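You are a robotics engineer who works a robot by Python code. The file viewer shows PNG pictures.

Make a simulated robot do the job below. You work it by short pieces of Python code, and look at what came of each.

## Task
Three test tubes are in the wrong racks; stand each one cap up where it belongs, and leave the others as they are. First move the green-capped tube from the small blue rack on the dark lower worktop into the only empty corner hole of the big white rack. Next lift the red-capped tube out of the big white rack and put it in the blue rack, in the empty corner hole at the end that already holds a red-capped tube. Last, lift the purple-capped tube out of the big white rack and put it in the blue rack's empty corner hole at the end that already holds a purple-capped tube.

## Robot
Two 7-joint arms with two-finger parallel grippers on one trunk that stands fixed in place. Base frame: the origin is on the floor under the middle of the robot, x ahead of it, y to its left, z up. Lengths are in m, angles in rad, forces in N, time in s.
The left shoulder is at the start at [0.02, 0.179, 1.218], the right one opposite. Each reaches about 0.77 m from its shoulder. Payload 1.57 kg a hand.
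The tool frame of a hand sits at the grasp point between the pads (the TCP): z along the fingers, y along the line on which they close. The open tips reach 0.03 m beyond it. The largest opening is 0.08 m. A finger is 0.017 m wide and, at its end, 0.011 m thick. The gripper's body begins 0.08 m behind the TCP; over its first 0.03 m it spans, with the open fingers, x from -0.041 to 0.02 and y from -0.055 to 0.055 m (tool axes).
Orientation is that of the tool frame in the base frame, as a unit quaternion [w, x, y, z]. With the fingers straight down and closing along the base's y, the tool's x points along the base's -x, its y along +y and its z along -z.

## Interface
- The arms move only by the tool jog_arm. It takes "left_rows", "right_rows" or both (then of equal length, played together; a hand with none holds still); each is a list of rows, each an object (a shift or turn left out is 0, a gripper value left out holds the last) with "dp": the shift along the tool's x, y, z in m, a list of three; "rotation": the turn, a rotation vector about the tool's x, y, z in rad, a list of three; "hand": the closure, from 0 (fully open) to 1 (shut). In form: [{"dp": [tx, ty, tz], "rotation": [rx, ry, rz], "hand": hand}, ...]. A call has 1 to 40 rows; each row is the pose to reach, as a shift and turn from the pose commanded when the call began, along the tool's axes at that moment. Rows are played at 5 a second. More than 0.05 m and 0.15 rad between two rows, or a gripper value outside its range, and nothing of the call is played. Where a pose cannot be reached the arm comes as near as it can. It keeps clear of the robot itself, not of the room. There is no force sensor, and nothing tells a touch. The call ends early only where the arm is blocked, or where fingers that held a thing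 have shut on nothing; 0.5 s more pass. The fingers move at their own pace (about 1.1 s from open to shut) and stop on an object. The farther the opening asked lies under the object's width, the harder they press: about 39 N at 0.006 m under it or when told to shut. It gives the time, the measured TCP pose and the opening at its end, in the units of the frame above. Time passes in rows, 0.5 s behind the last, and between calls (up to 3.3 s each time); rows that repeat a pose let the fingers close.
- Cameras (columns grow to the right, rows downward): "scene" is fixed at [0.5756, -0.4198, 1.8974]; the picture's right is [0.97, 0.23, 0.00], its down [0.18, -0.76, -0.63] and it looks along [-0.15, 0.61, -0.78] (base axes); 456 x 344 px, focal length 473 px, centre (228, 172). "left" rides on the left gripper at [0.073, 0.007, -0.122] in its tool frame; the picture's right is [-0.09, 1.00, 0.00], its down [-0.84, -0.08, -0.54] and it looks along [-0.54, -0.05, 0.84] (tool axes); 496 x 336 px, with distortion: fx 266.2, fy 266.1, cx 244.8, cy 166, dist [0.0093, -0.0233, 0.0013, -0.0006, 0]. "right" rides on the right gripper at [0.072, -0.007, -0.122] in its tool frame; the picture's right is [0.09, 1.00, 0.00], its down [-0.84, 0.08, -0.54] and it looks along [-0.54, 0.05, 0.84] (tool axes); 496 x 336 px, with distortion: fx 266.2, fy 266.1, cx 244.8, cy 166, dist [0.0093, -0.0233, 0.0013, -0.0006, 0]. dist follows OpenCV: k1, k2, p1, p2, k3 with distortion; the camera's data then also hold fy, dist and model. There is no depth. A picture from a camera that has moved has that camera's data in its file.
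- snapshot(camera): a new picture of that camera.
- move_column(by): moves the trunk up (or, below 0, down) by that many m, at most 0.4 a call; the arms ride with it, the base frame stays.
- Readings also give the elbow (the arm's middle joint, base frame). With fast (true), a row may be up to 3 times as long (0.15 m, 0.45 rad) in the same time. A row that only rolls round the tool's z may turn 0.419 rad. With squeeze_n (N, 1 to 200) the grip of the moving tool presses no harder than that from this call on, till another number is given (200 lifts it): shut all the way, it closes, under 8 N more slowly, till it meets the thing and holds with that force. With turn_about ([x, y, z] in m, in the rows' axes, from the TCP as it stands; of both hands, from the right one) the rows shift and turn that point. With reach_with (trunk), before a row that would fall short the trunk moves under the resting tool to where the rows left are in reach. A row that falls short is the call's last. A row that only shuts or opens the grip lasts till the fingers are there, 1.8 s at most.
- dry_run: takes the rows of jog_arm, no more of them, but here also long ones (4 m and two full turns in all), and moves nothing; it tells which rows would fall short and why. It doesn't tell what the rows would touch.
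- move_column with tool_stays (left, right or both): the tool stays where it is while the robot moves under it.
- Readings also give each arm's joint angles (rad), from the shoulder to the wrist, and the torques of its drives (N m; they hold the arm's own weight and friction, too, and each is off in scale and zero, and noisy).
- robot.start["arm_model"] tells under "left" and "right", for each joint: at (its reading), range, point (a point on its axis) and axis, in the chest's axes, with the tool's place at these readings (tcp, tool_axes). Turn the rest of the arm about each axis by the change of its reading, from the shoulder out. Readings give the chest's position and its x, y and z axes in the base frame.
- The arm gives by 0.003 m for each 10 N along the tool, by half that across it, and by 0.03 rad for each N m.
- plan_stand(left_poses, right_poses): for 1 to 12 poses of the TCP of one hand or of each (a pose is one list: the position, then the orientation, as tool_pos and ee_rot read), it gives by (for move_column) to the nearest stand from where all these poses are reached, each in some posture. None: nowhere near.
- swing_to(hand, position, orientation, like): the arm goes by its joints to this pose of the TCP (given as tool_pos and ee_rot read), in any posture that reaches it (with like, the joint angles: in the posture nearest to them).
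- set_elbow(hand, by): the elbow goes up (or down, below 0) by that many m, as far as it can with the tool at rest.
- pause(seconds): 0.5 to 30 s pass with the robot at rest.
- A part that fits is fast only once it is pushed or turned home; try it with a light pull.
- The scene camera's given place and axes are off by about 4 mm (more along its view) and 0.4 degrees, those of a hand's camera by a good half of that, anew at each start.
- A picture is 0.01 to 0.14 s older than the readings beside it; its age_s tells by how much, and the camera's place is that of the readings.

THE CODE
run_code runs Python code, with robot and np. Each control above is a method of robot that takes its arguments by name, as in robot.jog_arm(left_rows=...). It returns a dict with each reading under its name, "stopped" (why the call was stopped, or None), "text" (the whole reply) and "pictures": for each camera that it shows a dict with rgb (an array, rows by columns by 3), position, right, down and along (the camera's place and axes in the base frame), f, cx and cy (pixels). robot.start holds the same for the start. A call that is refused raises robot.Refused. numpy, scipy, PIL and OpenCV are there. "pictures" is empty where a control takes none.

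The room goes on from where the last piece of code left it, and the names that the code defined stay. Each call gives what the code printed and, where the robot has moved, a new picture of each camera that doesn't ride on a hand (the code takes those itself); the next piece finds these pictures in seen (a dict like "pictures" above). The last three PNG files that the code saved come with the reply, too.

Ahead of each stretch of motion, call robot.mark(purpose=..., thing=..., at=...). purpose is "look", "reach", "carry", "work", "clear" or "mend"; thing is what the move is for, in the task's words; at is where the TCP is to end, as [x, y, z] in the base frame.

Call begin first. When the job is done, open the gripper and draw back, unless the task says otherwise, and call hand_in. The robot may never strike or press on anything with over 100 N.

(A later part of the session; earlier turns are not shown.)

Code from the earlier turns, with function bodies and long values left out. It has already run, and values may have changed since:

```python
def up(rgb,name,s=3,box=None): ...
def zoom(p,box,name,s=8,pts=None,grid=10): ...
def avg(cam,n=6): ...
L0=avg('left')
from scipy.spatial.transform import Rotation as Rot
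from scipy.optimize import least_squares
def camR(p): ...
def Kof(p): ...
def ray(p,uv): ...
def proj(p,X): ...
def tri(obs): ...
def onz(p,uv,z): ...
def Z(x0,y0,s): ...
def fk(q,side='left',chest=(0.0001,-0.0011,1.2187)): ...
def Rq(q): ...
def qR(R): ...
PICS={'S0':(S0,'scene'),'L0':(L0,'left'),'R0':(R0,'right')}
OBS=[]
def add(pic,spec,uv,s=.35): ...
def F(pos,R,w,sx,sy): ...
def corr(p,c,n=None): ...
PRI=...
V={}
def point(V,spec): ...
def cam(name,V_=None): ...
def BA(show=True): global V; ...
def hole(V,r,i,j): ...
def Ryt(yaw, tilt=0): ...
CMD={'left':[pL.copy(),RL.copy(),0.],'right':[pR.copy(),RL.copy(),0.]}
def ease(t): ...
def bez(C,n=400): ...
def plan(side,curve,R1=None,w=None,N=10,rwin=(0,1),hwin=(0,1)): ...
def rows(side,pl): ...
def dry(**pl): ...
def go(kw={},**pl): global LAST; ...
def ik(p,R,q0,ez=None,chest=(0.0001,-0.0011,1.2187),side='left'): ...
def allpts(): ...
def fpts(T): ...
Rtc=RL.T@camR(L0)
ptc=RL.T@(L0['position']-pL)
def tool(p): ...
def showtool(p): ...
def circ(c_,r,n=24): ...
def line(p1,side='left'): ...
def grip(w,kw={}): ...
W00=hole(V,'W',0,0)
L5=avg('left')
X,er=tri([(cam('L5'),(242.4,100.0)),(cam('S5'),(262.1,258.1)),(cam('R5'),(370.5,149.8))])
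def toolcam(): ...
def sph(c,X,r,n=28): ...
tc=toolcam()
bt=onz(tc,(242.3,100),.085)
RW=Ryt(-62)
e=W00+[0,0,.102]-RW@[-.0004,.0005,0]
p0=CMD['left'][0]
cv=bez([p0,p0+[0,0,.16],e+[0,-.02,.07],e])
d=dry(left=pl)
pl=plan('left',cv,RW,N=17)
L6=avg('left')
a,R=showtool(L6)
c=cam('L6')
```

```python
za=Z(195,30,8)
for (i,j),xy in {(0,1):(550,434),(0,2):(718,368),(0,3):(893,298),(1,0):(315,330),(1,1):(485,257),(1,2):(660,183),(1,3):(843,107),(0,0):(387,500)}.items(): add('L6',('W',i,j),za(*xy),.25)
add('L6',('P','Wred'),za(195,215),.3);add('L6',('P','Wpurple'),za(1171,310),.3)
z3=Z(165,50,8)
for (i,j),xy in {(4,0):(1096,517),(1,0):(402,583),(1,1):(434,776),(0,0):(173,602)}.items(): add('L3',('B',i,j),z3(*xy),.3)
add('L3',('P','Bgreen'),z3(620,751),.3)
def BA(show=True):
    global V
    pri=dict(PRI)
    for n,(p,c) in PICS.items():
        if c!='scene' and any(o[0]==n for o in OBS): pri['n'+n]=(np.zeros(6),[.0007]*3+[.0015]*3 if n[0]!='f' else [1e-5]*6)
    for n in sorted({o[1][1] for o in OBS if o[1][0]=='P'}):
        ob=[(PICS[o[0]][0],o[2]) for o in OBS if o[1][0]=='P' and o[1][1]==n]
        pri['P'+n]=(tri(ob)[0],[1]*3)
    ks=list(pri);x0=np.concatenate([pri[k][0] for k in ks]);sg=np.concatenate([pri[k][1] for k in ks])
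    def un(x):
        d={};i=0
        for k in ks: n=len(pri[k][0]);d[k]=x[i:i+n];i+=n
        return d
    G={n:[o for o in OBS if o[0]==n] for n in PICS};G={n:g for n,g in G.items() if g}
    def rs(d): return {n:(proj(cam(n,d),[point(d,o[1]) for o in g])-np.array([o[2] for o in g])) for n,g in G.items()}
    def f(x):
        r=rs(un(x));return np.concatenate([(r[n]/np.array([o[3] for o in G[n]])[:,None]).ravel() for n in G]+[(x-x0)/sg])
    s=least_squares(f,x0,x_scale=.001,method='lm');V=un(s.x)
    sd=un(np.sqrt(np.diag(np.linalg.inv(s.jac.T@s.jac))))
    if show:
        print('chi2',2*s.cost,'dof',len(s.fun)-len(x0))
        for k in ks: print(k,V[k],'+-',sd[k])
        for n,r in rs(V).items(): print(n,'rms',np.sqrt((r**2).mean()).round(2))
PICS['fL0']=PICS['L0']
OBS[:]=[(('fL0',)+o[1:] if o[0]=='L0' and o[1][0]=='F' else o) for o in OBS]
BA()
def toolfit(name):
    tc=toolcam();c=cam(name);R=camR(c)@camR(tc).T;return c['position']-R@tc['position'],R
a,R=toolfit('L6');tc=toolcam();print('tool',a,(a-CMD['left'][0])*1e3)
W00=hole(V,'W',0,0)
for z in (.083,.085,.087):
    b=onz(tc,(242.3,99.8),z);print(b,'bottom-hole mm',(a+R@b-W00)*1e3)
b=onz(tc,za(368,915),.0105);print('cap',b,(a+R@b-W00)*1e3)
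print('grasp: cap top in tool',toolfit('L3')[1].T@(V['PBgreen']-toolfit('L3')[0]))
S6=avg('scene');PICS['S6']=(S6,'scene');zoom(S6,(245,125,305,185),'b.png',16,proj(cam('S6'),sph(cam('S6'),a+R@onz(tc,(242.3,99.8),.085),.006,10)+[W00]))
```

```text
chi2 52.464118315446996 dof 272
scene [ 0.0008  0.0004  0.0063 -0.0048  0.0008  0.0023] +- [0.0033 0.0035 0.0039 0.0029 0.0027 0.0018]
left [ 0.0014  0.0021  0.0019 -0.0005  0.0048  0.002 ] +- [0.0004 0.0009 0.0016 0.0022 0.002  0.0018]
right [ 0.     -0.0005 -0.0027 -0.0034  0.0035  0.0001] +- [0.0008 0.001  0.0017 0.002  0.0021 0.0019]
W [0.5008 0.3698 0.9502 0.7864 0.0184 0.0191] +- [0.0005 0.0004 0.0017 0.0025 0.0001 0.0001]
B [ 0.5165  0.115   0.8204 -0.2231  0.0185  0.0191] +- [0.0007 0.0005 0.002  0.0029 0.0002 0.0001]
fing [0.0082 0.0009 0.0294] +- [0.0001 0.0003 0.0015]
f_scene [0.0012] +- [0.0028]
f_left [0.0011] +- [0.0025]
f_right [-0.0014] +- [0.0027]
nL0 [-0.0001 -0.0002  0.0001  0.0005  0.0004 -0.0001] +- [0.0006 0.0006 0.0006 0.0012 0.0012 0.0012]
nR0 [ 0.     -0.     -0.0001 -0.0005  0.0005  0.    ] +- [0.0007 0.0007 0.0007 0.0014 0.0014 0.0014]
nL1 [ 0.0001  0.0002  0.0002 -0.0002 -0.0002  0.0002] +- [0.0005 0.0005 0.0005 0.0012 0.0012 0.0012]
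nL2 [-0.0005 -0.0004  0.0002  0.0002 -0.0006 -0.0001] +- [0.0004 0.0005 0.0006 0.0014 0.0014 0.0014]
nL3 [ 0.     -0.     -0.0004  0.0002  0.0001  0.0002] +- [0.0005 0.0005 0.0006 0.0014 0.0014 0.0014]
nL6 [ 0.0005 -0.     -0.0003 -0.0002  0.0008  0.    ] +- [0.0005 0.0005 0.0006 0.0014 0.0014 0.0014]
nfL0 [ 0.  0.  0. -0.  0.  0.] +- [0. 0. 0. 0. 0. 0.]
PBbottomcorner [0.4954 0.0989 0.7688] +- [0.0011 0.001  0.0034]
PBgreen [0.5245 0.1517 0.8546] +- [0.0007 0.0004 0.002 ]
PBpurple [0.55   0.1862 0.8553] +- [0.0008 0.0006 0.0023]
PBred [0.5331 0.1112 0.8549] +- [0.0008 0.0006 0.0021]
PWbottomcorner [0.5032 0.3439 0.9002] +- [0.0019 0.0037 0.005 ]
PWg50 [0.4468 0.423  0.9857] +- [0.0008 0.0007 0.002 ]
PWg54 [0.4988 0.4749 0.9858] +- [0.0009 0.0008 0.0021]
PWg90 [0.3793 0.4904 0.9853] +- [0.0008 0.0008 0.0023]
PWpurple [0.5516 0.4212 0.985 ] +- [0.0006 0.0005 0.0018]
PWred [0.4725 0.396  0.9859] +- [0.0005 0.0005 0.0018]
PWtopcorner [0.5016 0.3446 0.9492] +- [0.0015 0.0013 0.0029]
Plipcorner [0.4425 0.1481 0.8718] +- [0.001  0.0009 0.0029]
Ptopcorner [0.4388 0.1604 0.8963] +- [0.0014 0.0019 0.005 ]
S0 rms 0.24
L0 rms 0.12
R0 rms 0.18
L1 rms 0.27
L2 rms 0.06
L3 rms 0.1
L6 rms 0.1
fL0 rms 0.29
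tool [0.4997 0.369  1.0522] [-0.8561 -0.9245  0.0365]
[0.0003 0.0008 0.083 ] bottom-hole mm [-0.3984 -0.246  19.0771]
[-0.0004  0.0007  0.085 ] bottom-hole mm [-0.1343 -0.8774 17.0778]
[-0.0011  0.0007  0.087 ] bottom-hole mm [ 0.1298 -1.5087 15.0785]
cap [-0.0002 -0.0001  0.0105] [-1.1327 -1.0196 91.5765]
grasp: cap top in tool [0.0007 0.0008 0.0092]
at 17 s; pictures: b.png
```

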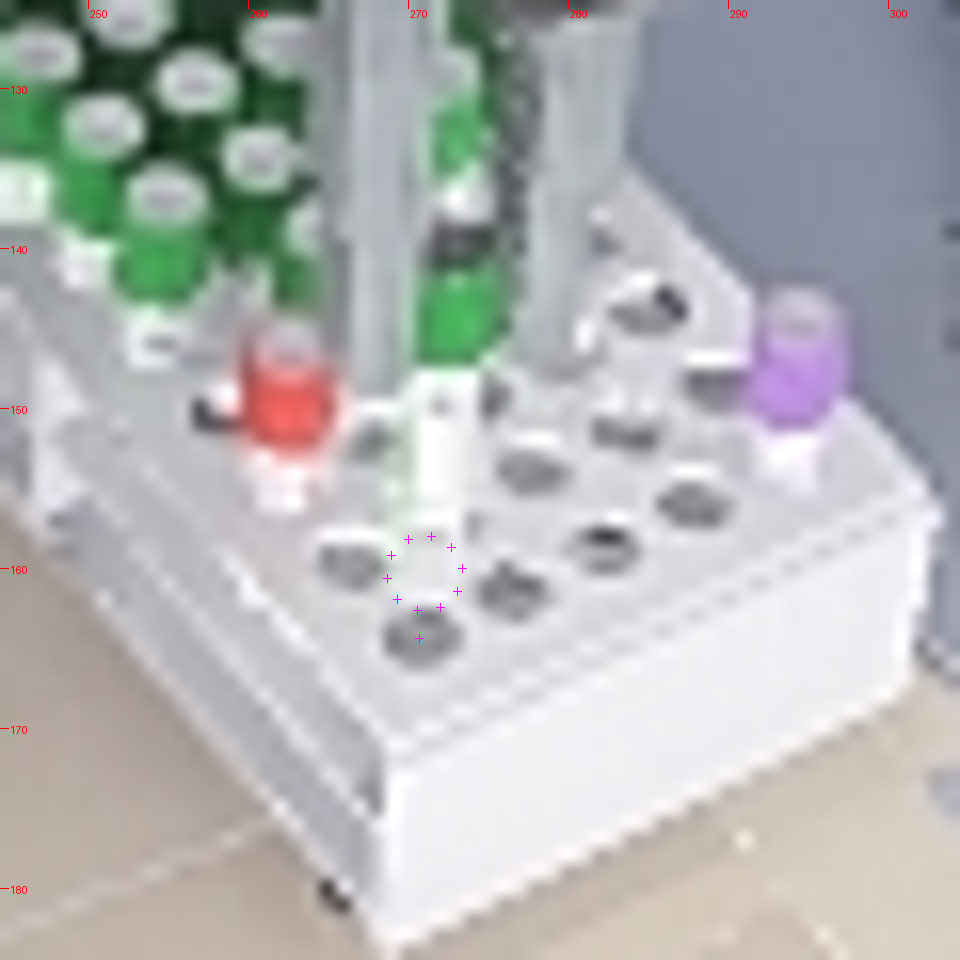

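```python
r=go(left=plan('left',line([.5007,.3701,1.029]),N=6))
L7=avg('left');PICS['L7']=(L7,'left');a,R=showtool(L7);c=cam('L7')
zoom(L7,(195,30,355,160),'a.png',8,proj(c,allpts()+[a+R@bt]))
```

```text
left cmd [0.5007 0.3701 1.029 ] err mm [ 0.6 -0.4 -0.3] rot err [ 0.0017 -0.001   0.0044]
stopped None
time: 18.3
left_tool_pos: [0.5013, 0.3697, 1.0287]
left_ee_rot: [0.0, 0.513, 0.858, 0.001]
left_gripper_width: 0.0149
left_joint angles: [1.621, 0.864, -1.578, 1.012, 1.581, -1.613, -0.929]
left_joint torques: [11.04, 0.37, 4.96, 0.6, -0.03, 0.05, -0.02]
left_elbow: [0.2313, 0.3813, 1.2289]
right_tool_pos: [0.3777, -0.0981, 1.1577]
right_ee_rot: [0.0, 0.0, 1.0, 0.0]
right_gripper_width: 0.0801
right_joint angles: [1.902, 0.641, -1.484, 1.784, -1.244, 1.787, -1.953]
right_joint torques: [8.15, -1.29, 7.26, -2.61, -0.05, -0.19, 0.02]
right_elbow: [0.2559, -0.3281, 1.3017]
left joints allow a turn about the tool's z of: [1.92, -3.84]
trunk travel left (down, up): [-0.272, 0.298]
chest position: [0.0001, 0.0003, 1.2163]
chest axes: [[1.0, 0.0, -0.0001], [0.0, 1.0, 0.0], [0.0001, 0.0, 1.0]]
tool [0.5009 0.3697 1.0278] err mm [ 0.22   -0.3859 -1.2314] rot err [-0.0021 -0.001   0.0027]
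at 18 s; pictures: scene, a.png
```

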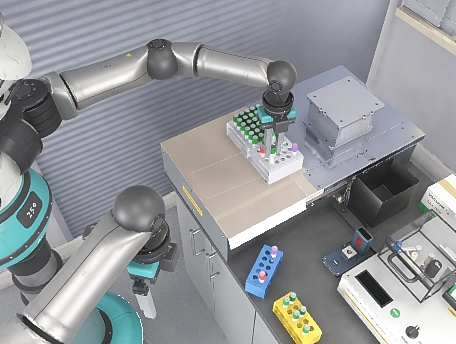

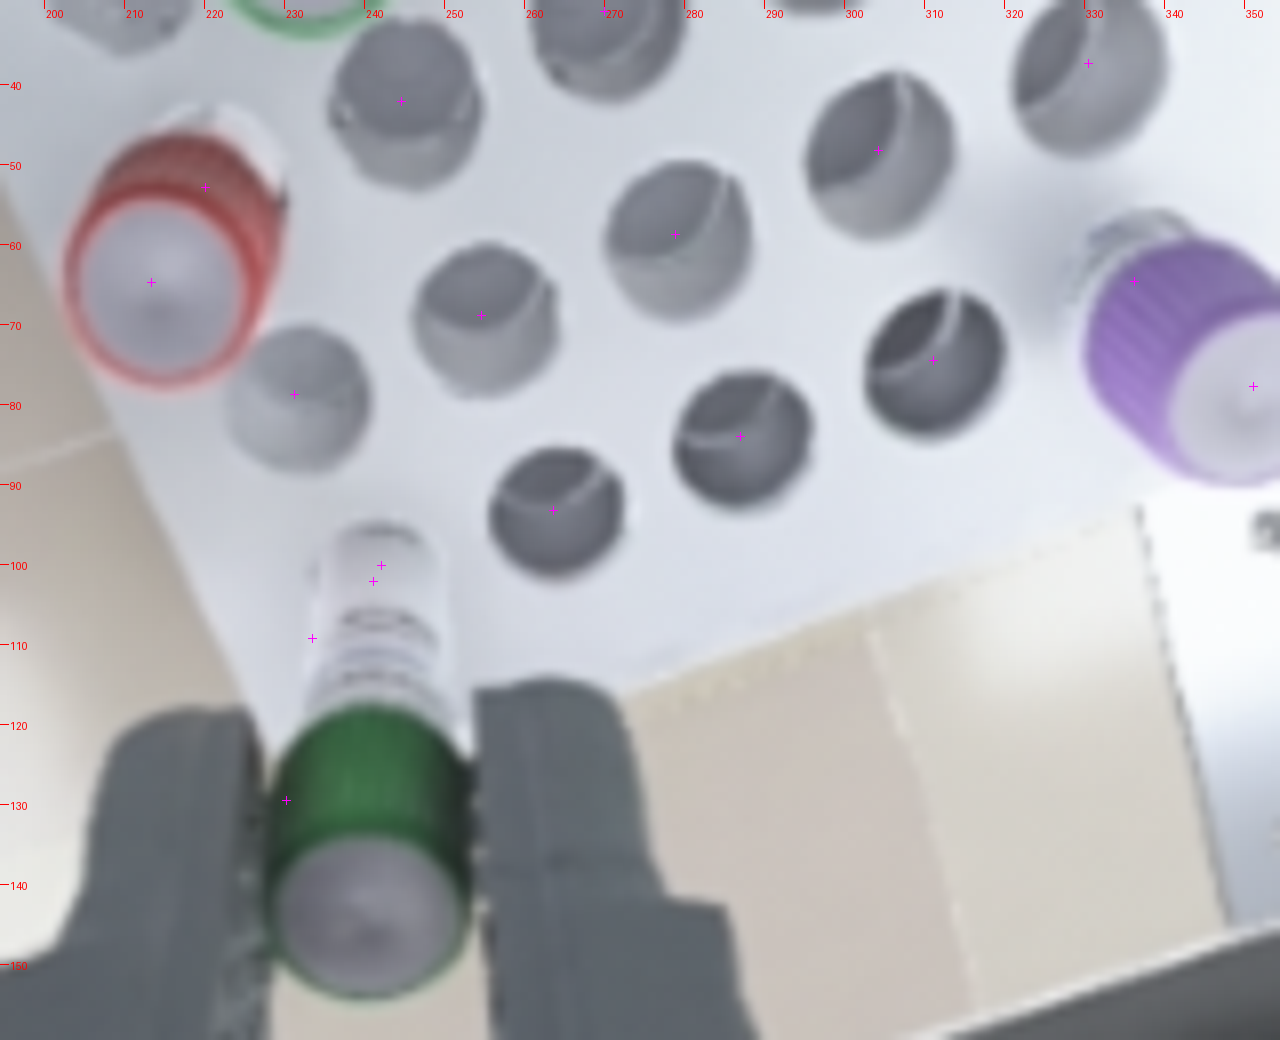

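```python
r=go(left=plan('left',line([.5006,.3702,.9965]),N=7))
L8=avg('left');PICS['L8']=(L8,'left');a,R=showtool(L8);c=cam('L8')
zoom(L8,(195,30,355,160),'a.png',8,proj(c,allpts()+[a+R@bt]))
```

```text
left cmd [0.5006 0.3702 0.9965] err mm [ 0.   0.1 -0.2] rot err [ 0.0017 -0.001   0.0044]
stopped None
time: 19.9
left_tool_pos: [0.5006, 0.3703, 0.9963]
left_ee_rot: [0.0, 0.513, 0.858, 0.001]
left_gripper_width: 0.0149
left_joint angles: [1.552, 0.866, -1.576, 1.014, 1.569, -1.546, -0.927]
left_joint torques: [10.84, 0.29, 5.22, 0.49, -0.06, -0.01, -0.03]
left_elbow: [0.2298, 0.3801, 1.2127]
right_tool_pos: [0.3777, -0.0981, 1.1577]
right_ee_rot: [0.0, 0.0, 1.0, 0.0]
right_gripper_width: 0.0801
right_joint angles: [1.902, 0.641, -1.484, 1.782, -1.244, 1.787, -1.953]
right_joint torques: [8.05, -1.28, 7.25, -2.55, -0.05, -0.2, 0.0]
right_elbow: [0.2559, -0.3281, 1.3017]
left joints allow a turn about the tool's z of: [1.92, -3.84]
trunk travel left (down, up): [-0.272, 0.298]
chest position: [-0.0, 0.0003, 1.2163]
chest axes: [[1.0, 0.0, 0.0], [0.0, 1.0, 0.0], [0.0, 0.0, 1.0]]
tool [0.5008 0.37   0.995 ] err mm [ 0.2222 -0.153  -1.5203] rot err [-0.0001 -0.0025  0.0062]
at 20 s; pictures: scene, a.png
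```

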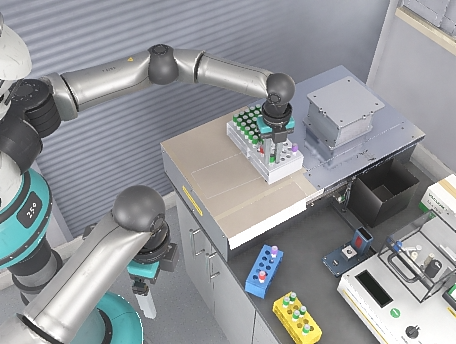

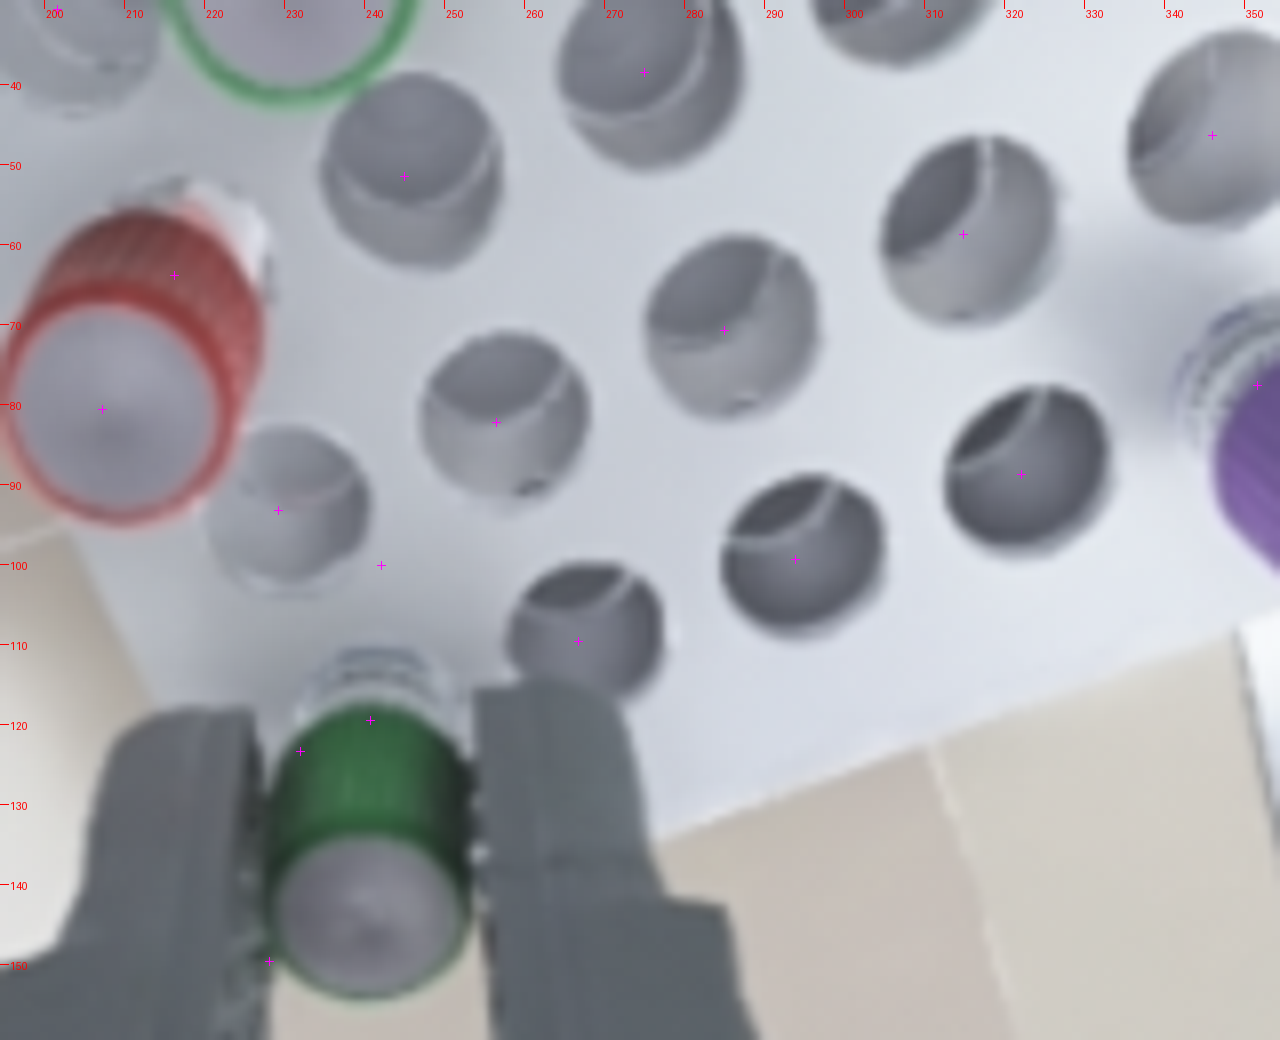

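```python
p0=CMD['left'][0].copy()
robot.mark(purpose='clear',thing='green-capped tube',at=(p0+[0,0,.03]).tolist())
r=grip(.028)
rd=V['PWred'];W20=hole(V,'W',2,0);print(rd,W20)
e=np.array([(rd[0]+W20[0])/2,(rd[1]+W20[1])/2,1.026])
robot.mark(purpose='reach',thing='red-capped tube in the white rack',at=[float(e[0]),float(e[1]),.996])
p1=p0+[0,0,.024]
cv=np.vstack([bez([p0,p1]),bez([p1,p1+[0,0,.022],e+[0,0,.018],e])])
r=go(left=plan('left',cv,N=10))
L9=avg('left');PICS['L9']=(L9,'left');a,R=showtool(L9);c=cam('L9')
up(L9['rgb'],'b.png',2.5)
zoom(L9,(190,45,350,175),'a.png',8,proj(c,allpts()))
```

```text
left cmd [0.5006 0.3702 0.9965] err mm [ 0.1  0.1 -0.2] rot err [ 0.0017 -0.001  -0.0046]
stopped None
time: 20.5
left_tool_pos: [0.5007, 0.3703, 0.9963]
left_ee_rot: [0.0, 0.517, 0.856, 0.001]
left_gripper_width: 0.0282
left_joint angles: [1.552, 0.864, -1.576, 1.014, 1.569, -1.546, -0.935]
left_joint torques: [10.99, 0.3, 4.78, 0.08, 0.0, -0.02, 0.0]
left_elbow: [0.2309, 0.3824, 1.2136]
right_tool_pos: [0.3777, -0.0981, 1.1577]
right_ee_rot: [0.0, 0.0, 1.0, 0.0]
right_gripper_width: 0.0801
right_joint angles: [1.902, 0.641, -1.484, 1.782, -1.244, 1.787, -1.953]
right_joint torques: [7.99, -1.31, 7.31, -2.52, -0.04, -0.19, 0.0]
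right_elbow: [0.2559, -0.3281, 1.3017]
left joints allow a turn about the tool's z of: [1.92, -3.84]
trunk travel left (down, up): [-0.272, 0.298]
chest position: [-0.0, 0.0003, 1.2163]
chest axes: [[1.0, 0.0, 0.0], [0.0, 1.0, 0.0], [0.0, 0.0, 1.0]]
[0.4725 0.396  0.9859] [0.4738 0.3968 0.9502]
left cmd [0.4732 0.3964 1.026 ] err mm [-0.0674 -0.8123  0.4   ] rot err [ 0.0017 -0.001  -0.0046]
stopped None
time: 22.8
left_tool_pos: [0.4731, 0.3956, 1.0264]
left_ee_rot: [0.0, 0.517, 0.856, 0.001]
left_gripper_width: 0.0282
left_joint angles: [1.606, 0.991, -1.567, 1.134, 1.574, -1.607, -0.942]
left_joint torques: [10.54, -0.41, 5.42, -0.26, -0.01, 0.03, 0.0]
left_elbow: [0.1999, 0.4073, 1.226]
right_tool_pos: [0.3777, -0.0981, 1.1576]
right_ee_rot: [0.0, 0.0, 1.0, 0.0]
right_gripper_width: 0.0801
right_joint angles: [1.899, 0.642, -1.487, 1.787, -1.248, 1.784, -1.951]
right_joint torques: [8.1, -1.26, 7.37, -2.59, -0.05, -0.2, 0.01]
right_elbow: [0.256, -0.3331, 1.3059]
left joints allow a turn about the tool's z of: [1.92, -3.84]
trunk travel left (down, up): [-0.272, 0.298]
chest position: [0.0004, 0.0007, 1.2189]
chest axes: [[1.0, 0.0, 0.0], [0.0, 1.0, -0.0001], [0.0, 0.0001, 1.0]]
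tool [0.4738 0.3958 1.0253] err mm [ 0.6682 -0.6539 -0.7347] rot err [-0.0014 -0.0024 -0.0055]
at 23 s; pictures: scene, b.png, a.png
```

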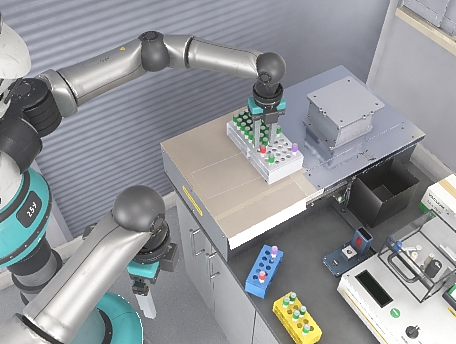

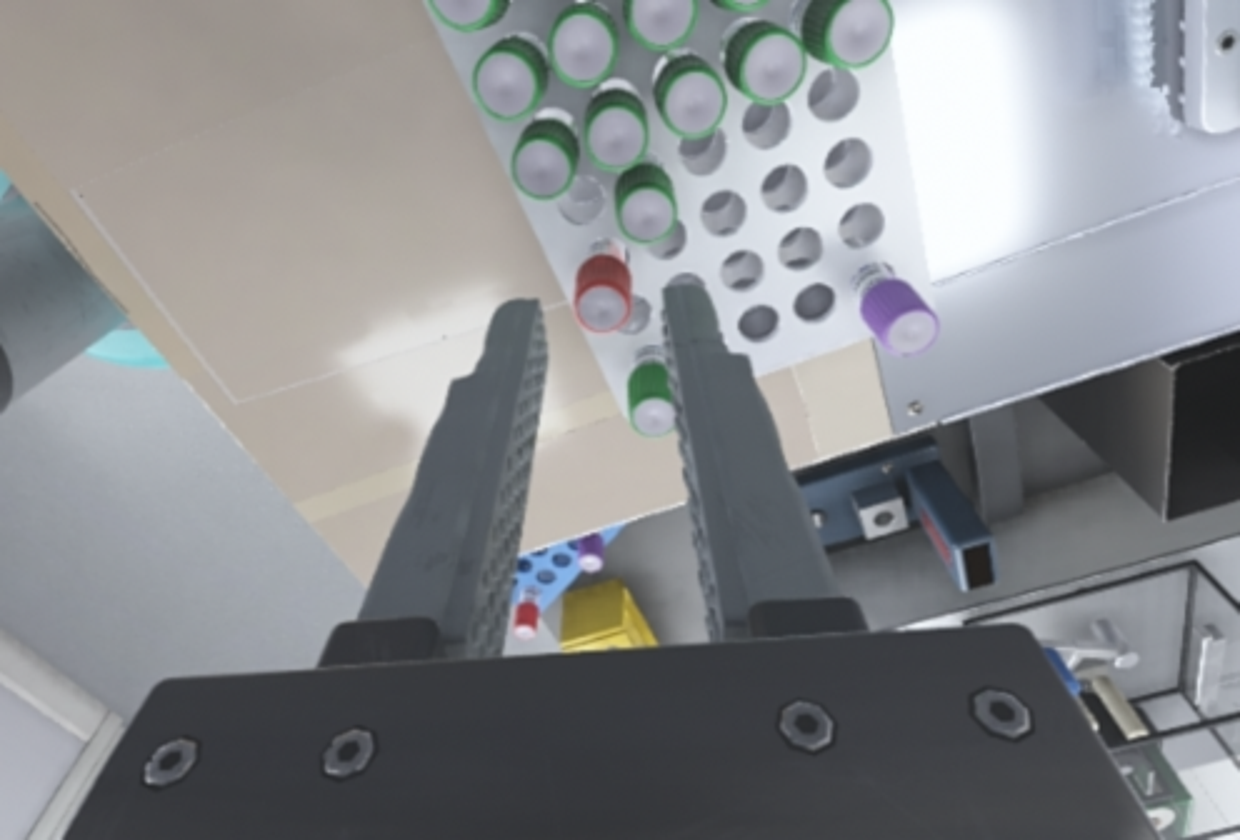

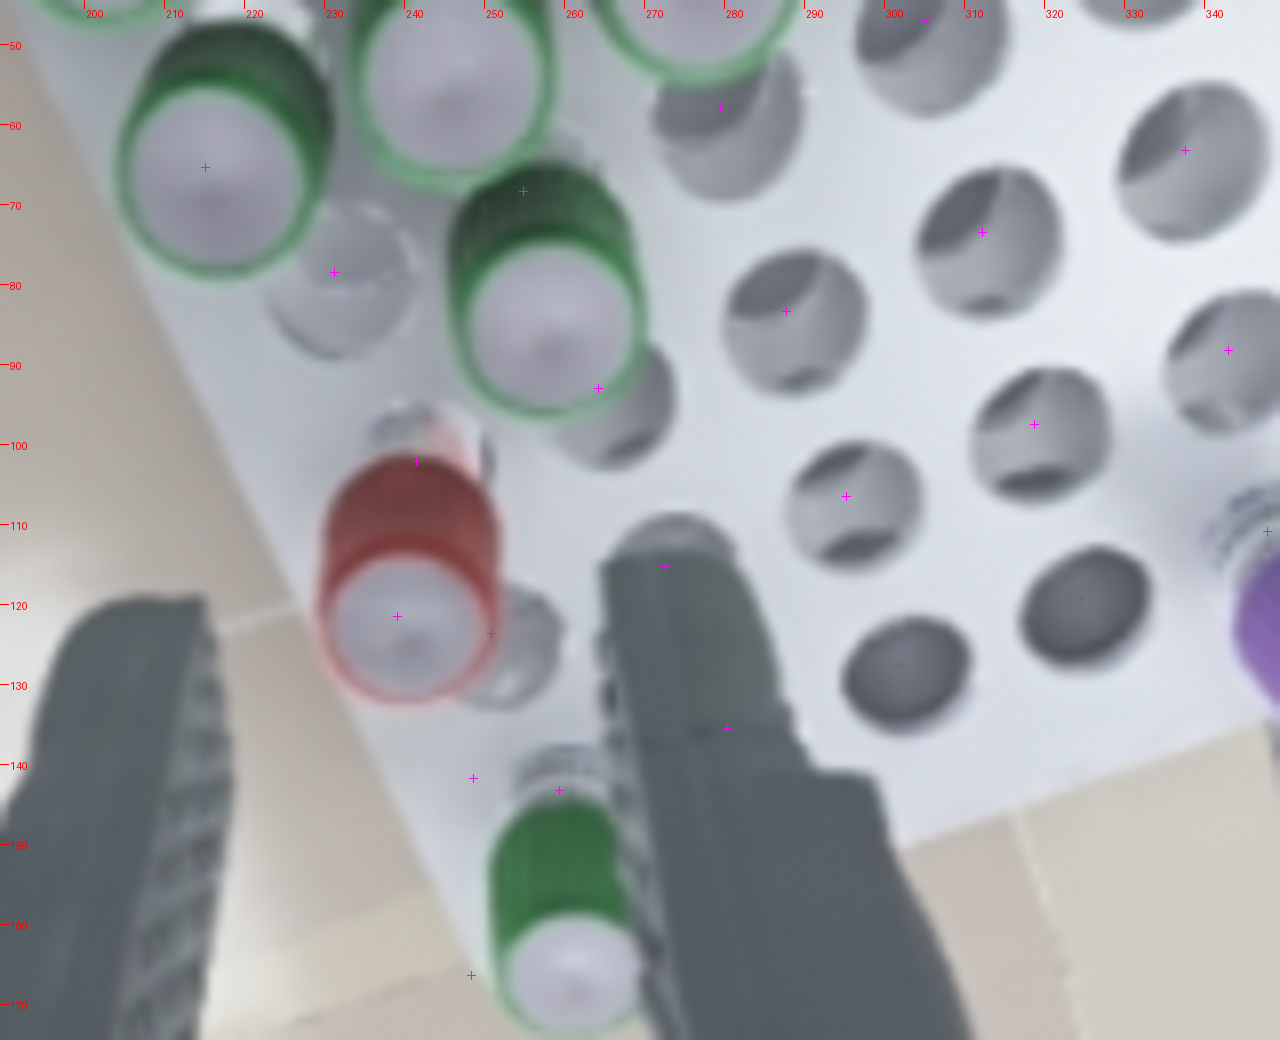

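```python
print(onz(tc,(240.5,123.1),.0402))
r=go(left=plan('left',line([.4734,.3967,.9963]),N=5))
L10=avg('left');PICS['L10']=(L10,'left');a,R=showtool(L10);c=cam('L10')
zoom(L10,(180,45,340,175),'a.png',7,proj(c,allpts()))
if r['stopped'] is None and np.linalg.norm(np.array(r['left_tool_pos'])-CMD['left'][0])<.0018:
    r=grip(0,dict(squeeze_n=16))
    L11=avg('left');PICS['L11']=(L11,'left');a,R=showtool(L11);c=cam('L11')
    zoom(L11,(180,45,340,175),'b.png',7,proj(c,allpts()))
```

```text
[-0.0006 -0.0004  0.0402]
left cmd [0.4734 0.3967 0.9963] err mm [-0.2  0.3  0.7] rot err [ 0.0017 -0.001  -0.0046]
stopped None
time: 24.2
left_tool_pos: [0.4732, 0.397, 0.997]
left_ee_rot: [0.0, 0.517, 0.856, 0.001]
left_gripper_width: 0.0282
left_joint angles: [1.543, 0.99, -1.569, 1.131, 1.566, -1.543, -0.944]
left_joint torques: [10.18, 0.83, 5.11, 0.81, -0.06, 0.07, 0.05]
left_elbow: [0.2058, 0.4063, 1.2144]
right_tool_pos: [0.3777, -0.0981, 1.1577]
right_ee_rot: [0.0, 0.0, 1.0, 0.0]
right_gripper_width: 0.0801
right_joint angles: [1.899, 0.642, -1.487, 1.787, -1.248, 1.784, -1.951]
right_joint torques: [8.05, -1.2, 7.25, -2.49, -0.06, -0.2, -0.01]
right_elbow: [0.256, -0.3331, 1.3059]
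left joints allow a turn about the tool's z of: [1.92, -3.84]
trunk travel left (down, up): [-0.272, 0.298]
chest position: [0.0004, 0.0006, 1.2189]
chest axes: [[1.0, 0.0, 0.0], [0.0, 1.0, 0.0], [0.0, 0.0, 1.0]]
tool [0.4746 0.3974 0.9967] err mm [1.1817 0.681  0.3618] rot err [-0.0005 -0.0011 -0.0054]
left cmd [0.4734 0.3967 0.9963] err mm [-0.2  0.3  0.6] rot err [ 0.0017 -0.001  -0.0046]
stopped None
time: 25.4
left_tool_pos: [0.4732, 0.397, 0.9969]
left_ee_rot: [0.0, 0.517, 0.856, 0.001]
left_gripper_width: 0.0147
left_joint angles: [1.543, 0.99, -1.569, 1.131, 1.566, -1.543, -0.944]
left_joint torques: [10.24, 0.23, 5.11, 0.41, -0.04, -0.01, 0.01]
left_elbow: [0.2058, 0.4063, 1.2144]
right_tool_pos: [0.3777, -0.0981, 1.1577]
right_ee_rot: [0.0, 0.0, 1.0, 0.0]
right_gripper_width: 0.0801
right_joint angles: [1.899, 0.642, -1.487, 1.787, -1.248, 1.784, -1.951]
right_joint torques: [8.09, -1.3, 7.14, -2.62, -0.06, -0.21, 0.01]
right_elbow: [0.256, -0.3331, 1.3059]
left joints allow a turn about the tool's z of: [1.92, -3.84]
trunk travel left (down, up): [-0.272, 0.298]
chest position: [0.0004, 0.0006, 1.2189]
chest axes: [[1.0, 0.0, 0.0], [0.0, 1.0, 0.0], [0.0, 0.0, 1.0]]
tool [0.4745 0.3973 0.9966] err mm [1.1288 0.5873 0.2691] rot err [-0.0005 -0.0014 -0.0052]
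at 25 s; pictures: scene, a.png, b.png
```

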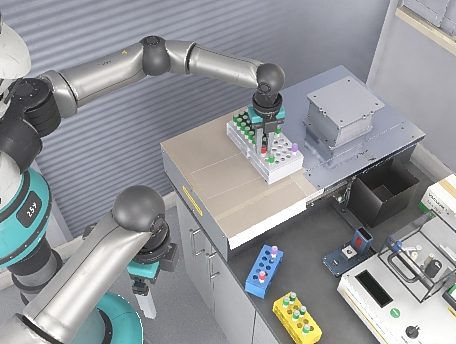

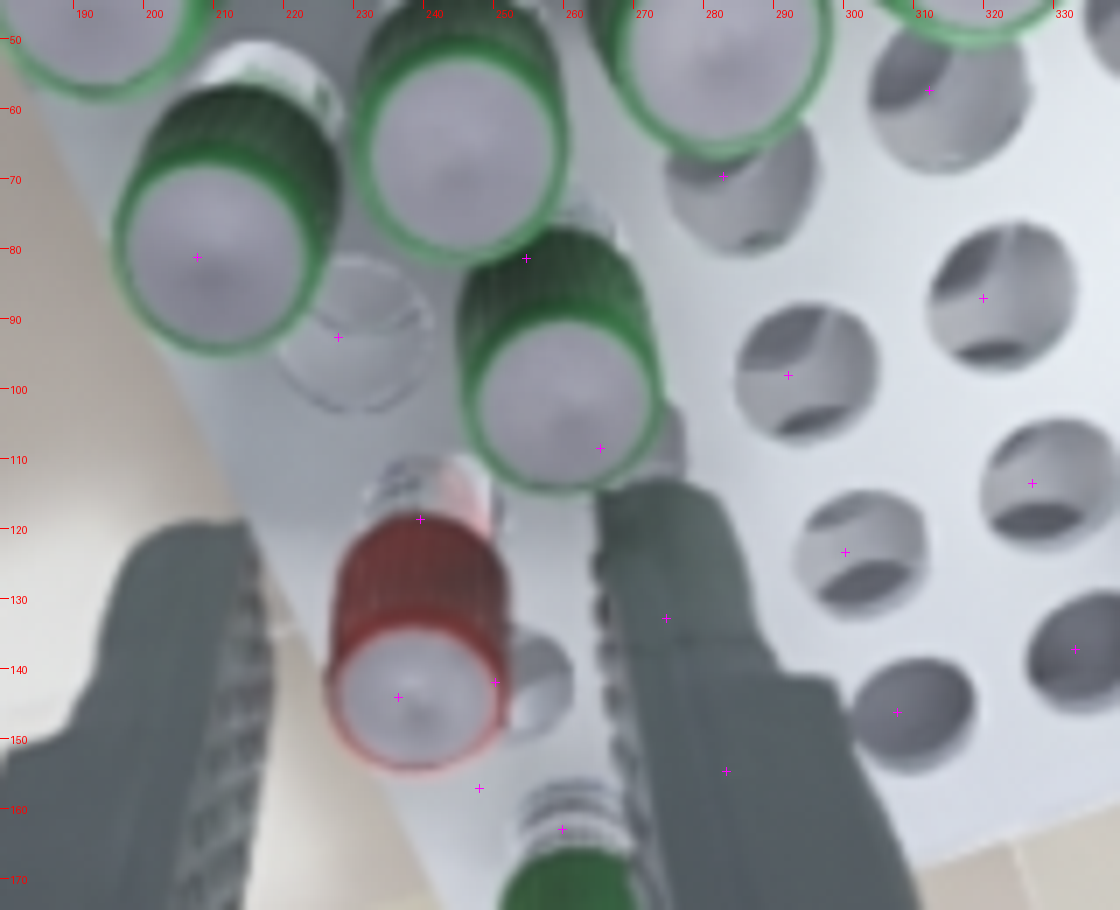

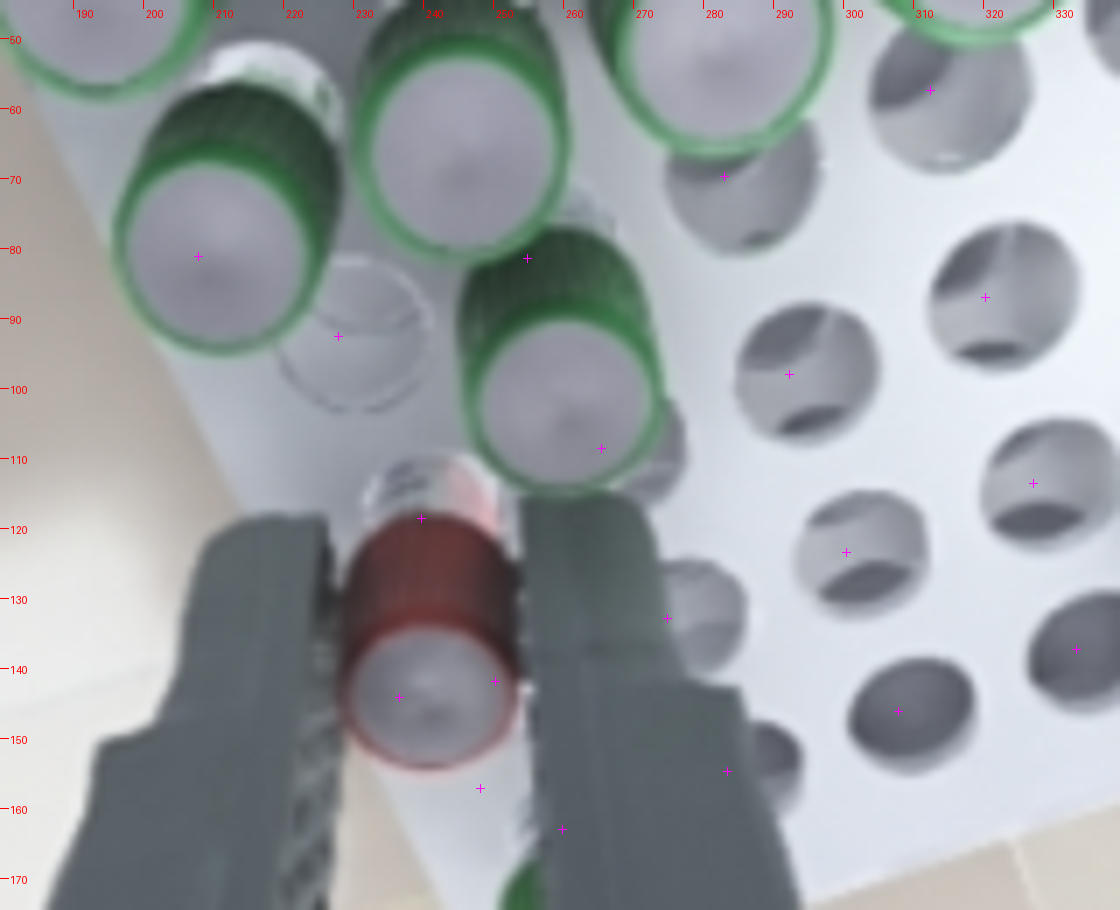

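```python
B00=hole(V,'B',0,0)
robot.mark(purpose='carry',thing="red-capped tube to the blue rack's empty corner hole at the red end",at=[float(B00[0]),float(B00[1]),.866])
r=go(left=plan('left',line(CMD['left'][0]+[0,0,.10]),N=11))
L12=avg('left');PICS['L12']=(L12,'left');a,R=showtool(L12);c=cam('L12')
zoom(L12,(180,30,340,160),'a.png',7,proj(c,allpts()))
zoom(L12,(215,75,270,130),'b.png',16,proj(tc,sph(tc,bt,.0061)))
```

```text
left cmd [0.4734 0.3967 1.0963] err mm [-0.3  0.1  0.6] rot err [ 0.0017 -0.001  -0.0046]
stopped None
time: 27.9
left_tool_pos: [0.4731, 0.3968, 1.0969]
left_ee_rot: [0.0, 0.517, 0.856, 0.001]
left_gripper_width: 0.0147
left_joint angles: [1.745, 0.953, -1.541, 1.068, 1.578, -1.768, -0.967]
left_joint torques: [10.65, -1.59, 5.3, 0.35, -0.07, -0.07, -0.01]
left_elbow: [0.2101, 0.4001, 1.2529]
right_tool_pos: [0.3777, -0.0982, 1.1576]
right_ee_rot: [0.0, 0.0, 1.0, 0.0]
right_gripper_width: 0.0801
right_joint angles: [1.899, 0.644, -1.487, 1.789, -1.248, 1.782, -1.951]
right_joint torques: [8.0, -0.91, 7.36, -2.5, -0.05, -0.2, 0.01]
right_elbow: [0.256, -0.3331, 1.3059]
left joints allow a turn about the tool's z of: [1.92, -3.84]
trunk travel left (down, up): [-0.272, 0.298]
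chest position: [0.0004, 0.0006, 1.2194]
chest axes: [[1.0, 0.0, 0.0], [0.0, 1.0, 0.0], [0.0, 0.0, 1.0]]
tool [0.4733 0.3971 1.0965] err mm [-0.0856  0.3566  0.2044] rot err [-0.0001  0.0001 -0.0041]
at 28 s; pictures: scene, a.png, b.png
```

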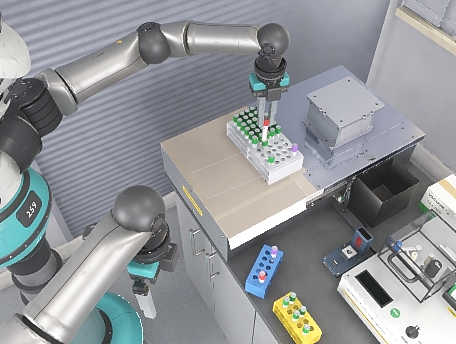

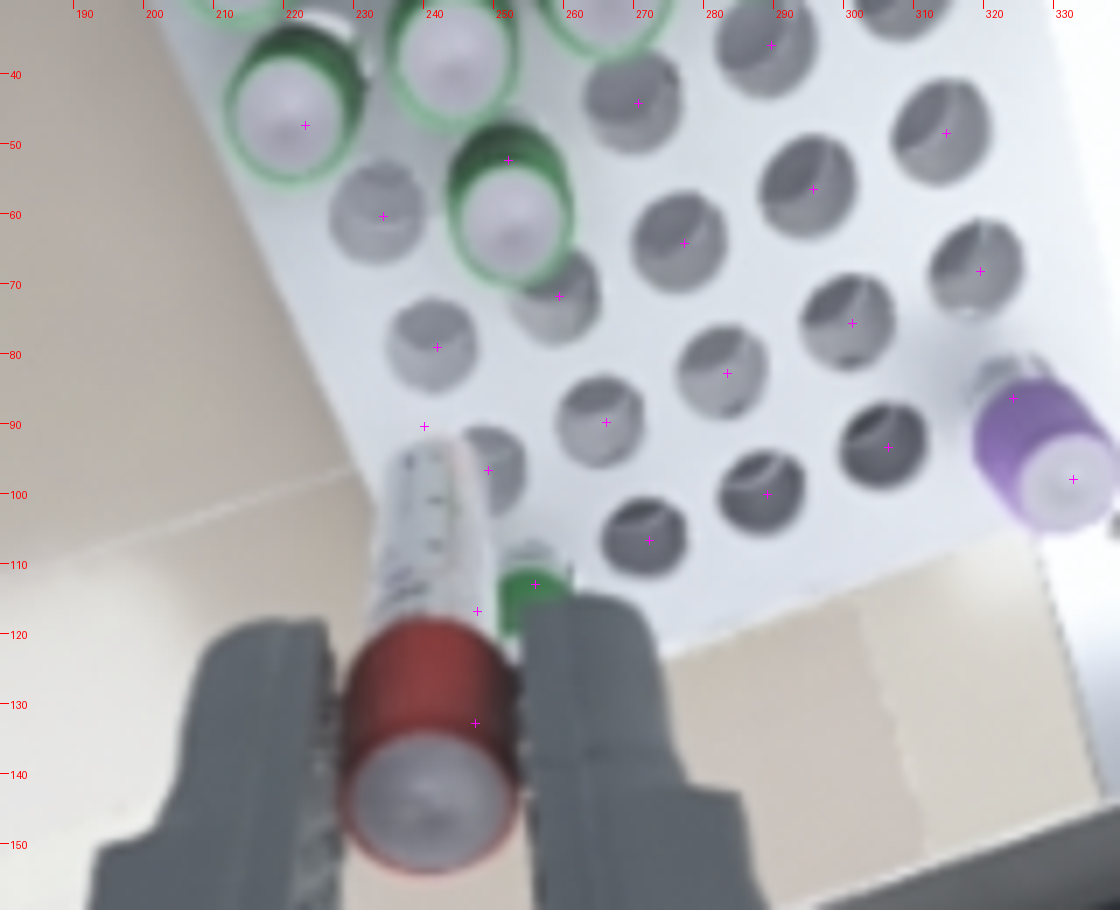

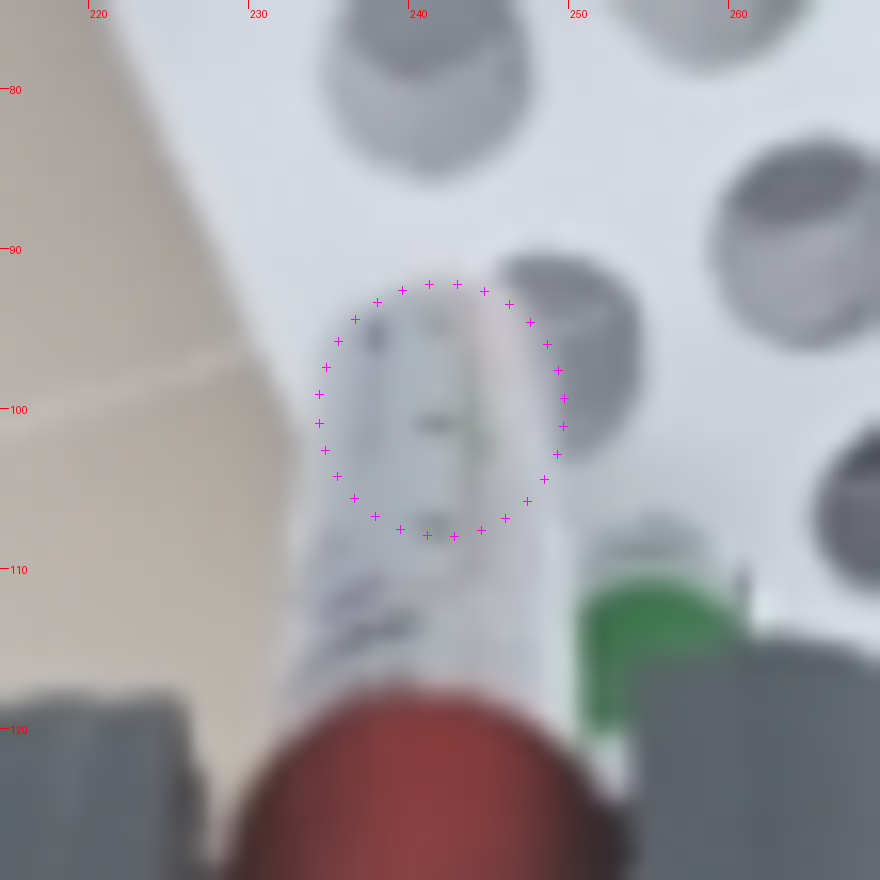

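```python
RB=Ryt(np.degrees(V['B'][3]))
e=B00+[0,-.0004,.102]-RB@[-.0002,.0004,0]
p0=CMD['left'][0].copy();e1=e+[0,0,.035]
cv=np.vstack([bez([p0,[.485,.27,1.11],e+[0,0,.16],e1]),bez([e1,e])])
print(cv[:400:40])
pl=plan('left',cv,RB,N=21,rwin=(0,.95))
print(max(Rot.from_matrix(pl[i][1].T@pl[i+1][1]).magnitude() for i in range(len(pl)-1)))
d=dry(left=pl)
if 'every row' in d['text']:
    r=go(left=pl)
    L13=avg('left');PICS['L13']=(L13,'left');a,R=showtool(L13);c=cam('L13')
    zoom(L13,(200,30,360,160),'a.png',8,proj(c,allpts()+[a+R@bt]))
    zoom(L13,(215,75,270,130),'b.png',16,proj(tc,sph(tc,bt,.0061)))
    S13=avg('scene');PICS['S13']=(S13,'scene');zoom(S13,(230,230,310,310),'c.png',12,proj(cam('S13'),sph(cam('S13'),a+R@bt,.006,10)+allpts()))
```

```text
[[0.4734 0.3967 1.0963]
 [0.4774 0.3579 1.0991]
 [0.4823 0.3185 1.0991]
 [0.4878 0.2795 1.0959]
 [0.4935 0.2422 1.0892]
 [0.4992 0.2075 1.0787]
 [0.5046 0.1767 1.064 ]
 [0.5092 0.1509 1.0447]
 [0.5129 0.1311 1.0206]
 [0.5154 0.1185 0.9913]]
0.11860731238692859
every row is in reach
left cmd [0.5162 0.1142 0.9224] err mm [-0.6984  0.6742 -0.1513] rot err [ 0.0018 -0.0022 -0.0033]
stopped None
time: 32.4
left_tool_pos: [0.5155, 0.1149, 0.9222]
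left_ee_rot: [0.001, 0.113, 0.994, 0.001]
left_gripper_width: 0.0147
left_joint angles: [1.435, 0.396, -1.644, 1.101, 1.513, -1.4, 0.487]
left_joint torques: [13.19, 0.56, 5.23, 0.93, -0.07, 0.01, 0.01]
left_elbow: [0.2971, 0.265, 1.1762]
right_tool_pos: [0.3776, -0.098, 1.1578]
right_ee_rot: [0.0, 0.0, 1.0, 0.0]
right_gripper_width: 0.0801
right_joint angles: [1.901, 0.642, -1.485, 1.785, -1.246, 1.784, -1.951]
right_joint torques: [8.09, -1.55, 7.21, -2.51, -0.07, -0.19, 0.01]
right_elbow: [0.256, -0.3331, 1.3059]
left joints allow a turn about the tool's z of: [3.491, -2.443]
trunk travel left (down, up): [-0.272, 0.298]
chest position: [0.0003, 0.0007, 1.2185]
chest axes: [[1.0, 0.0, 0.0001], [0.0, 1.0, -0.0001], [-0.0001, 0.0001, 1.0]]
tool [0.5162 0.1128 0.9214] err mm [ 0.0472 -1.4152 -0.9054] rot err [ 0.0008 -0.0052 -0.0058]
at 32 s; pictures: scene, a.png, b.png, c.png
```

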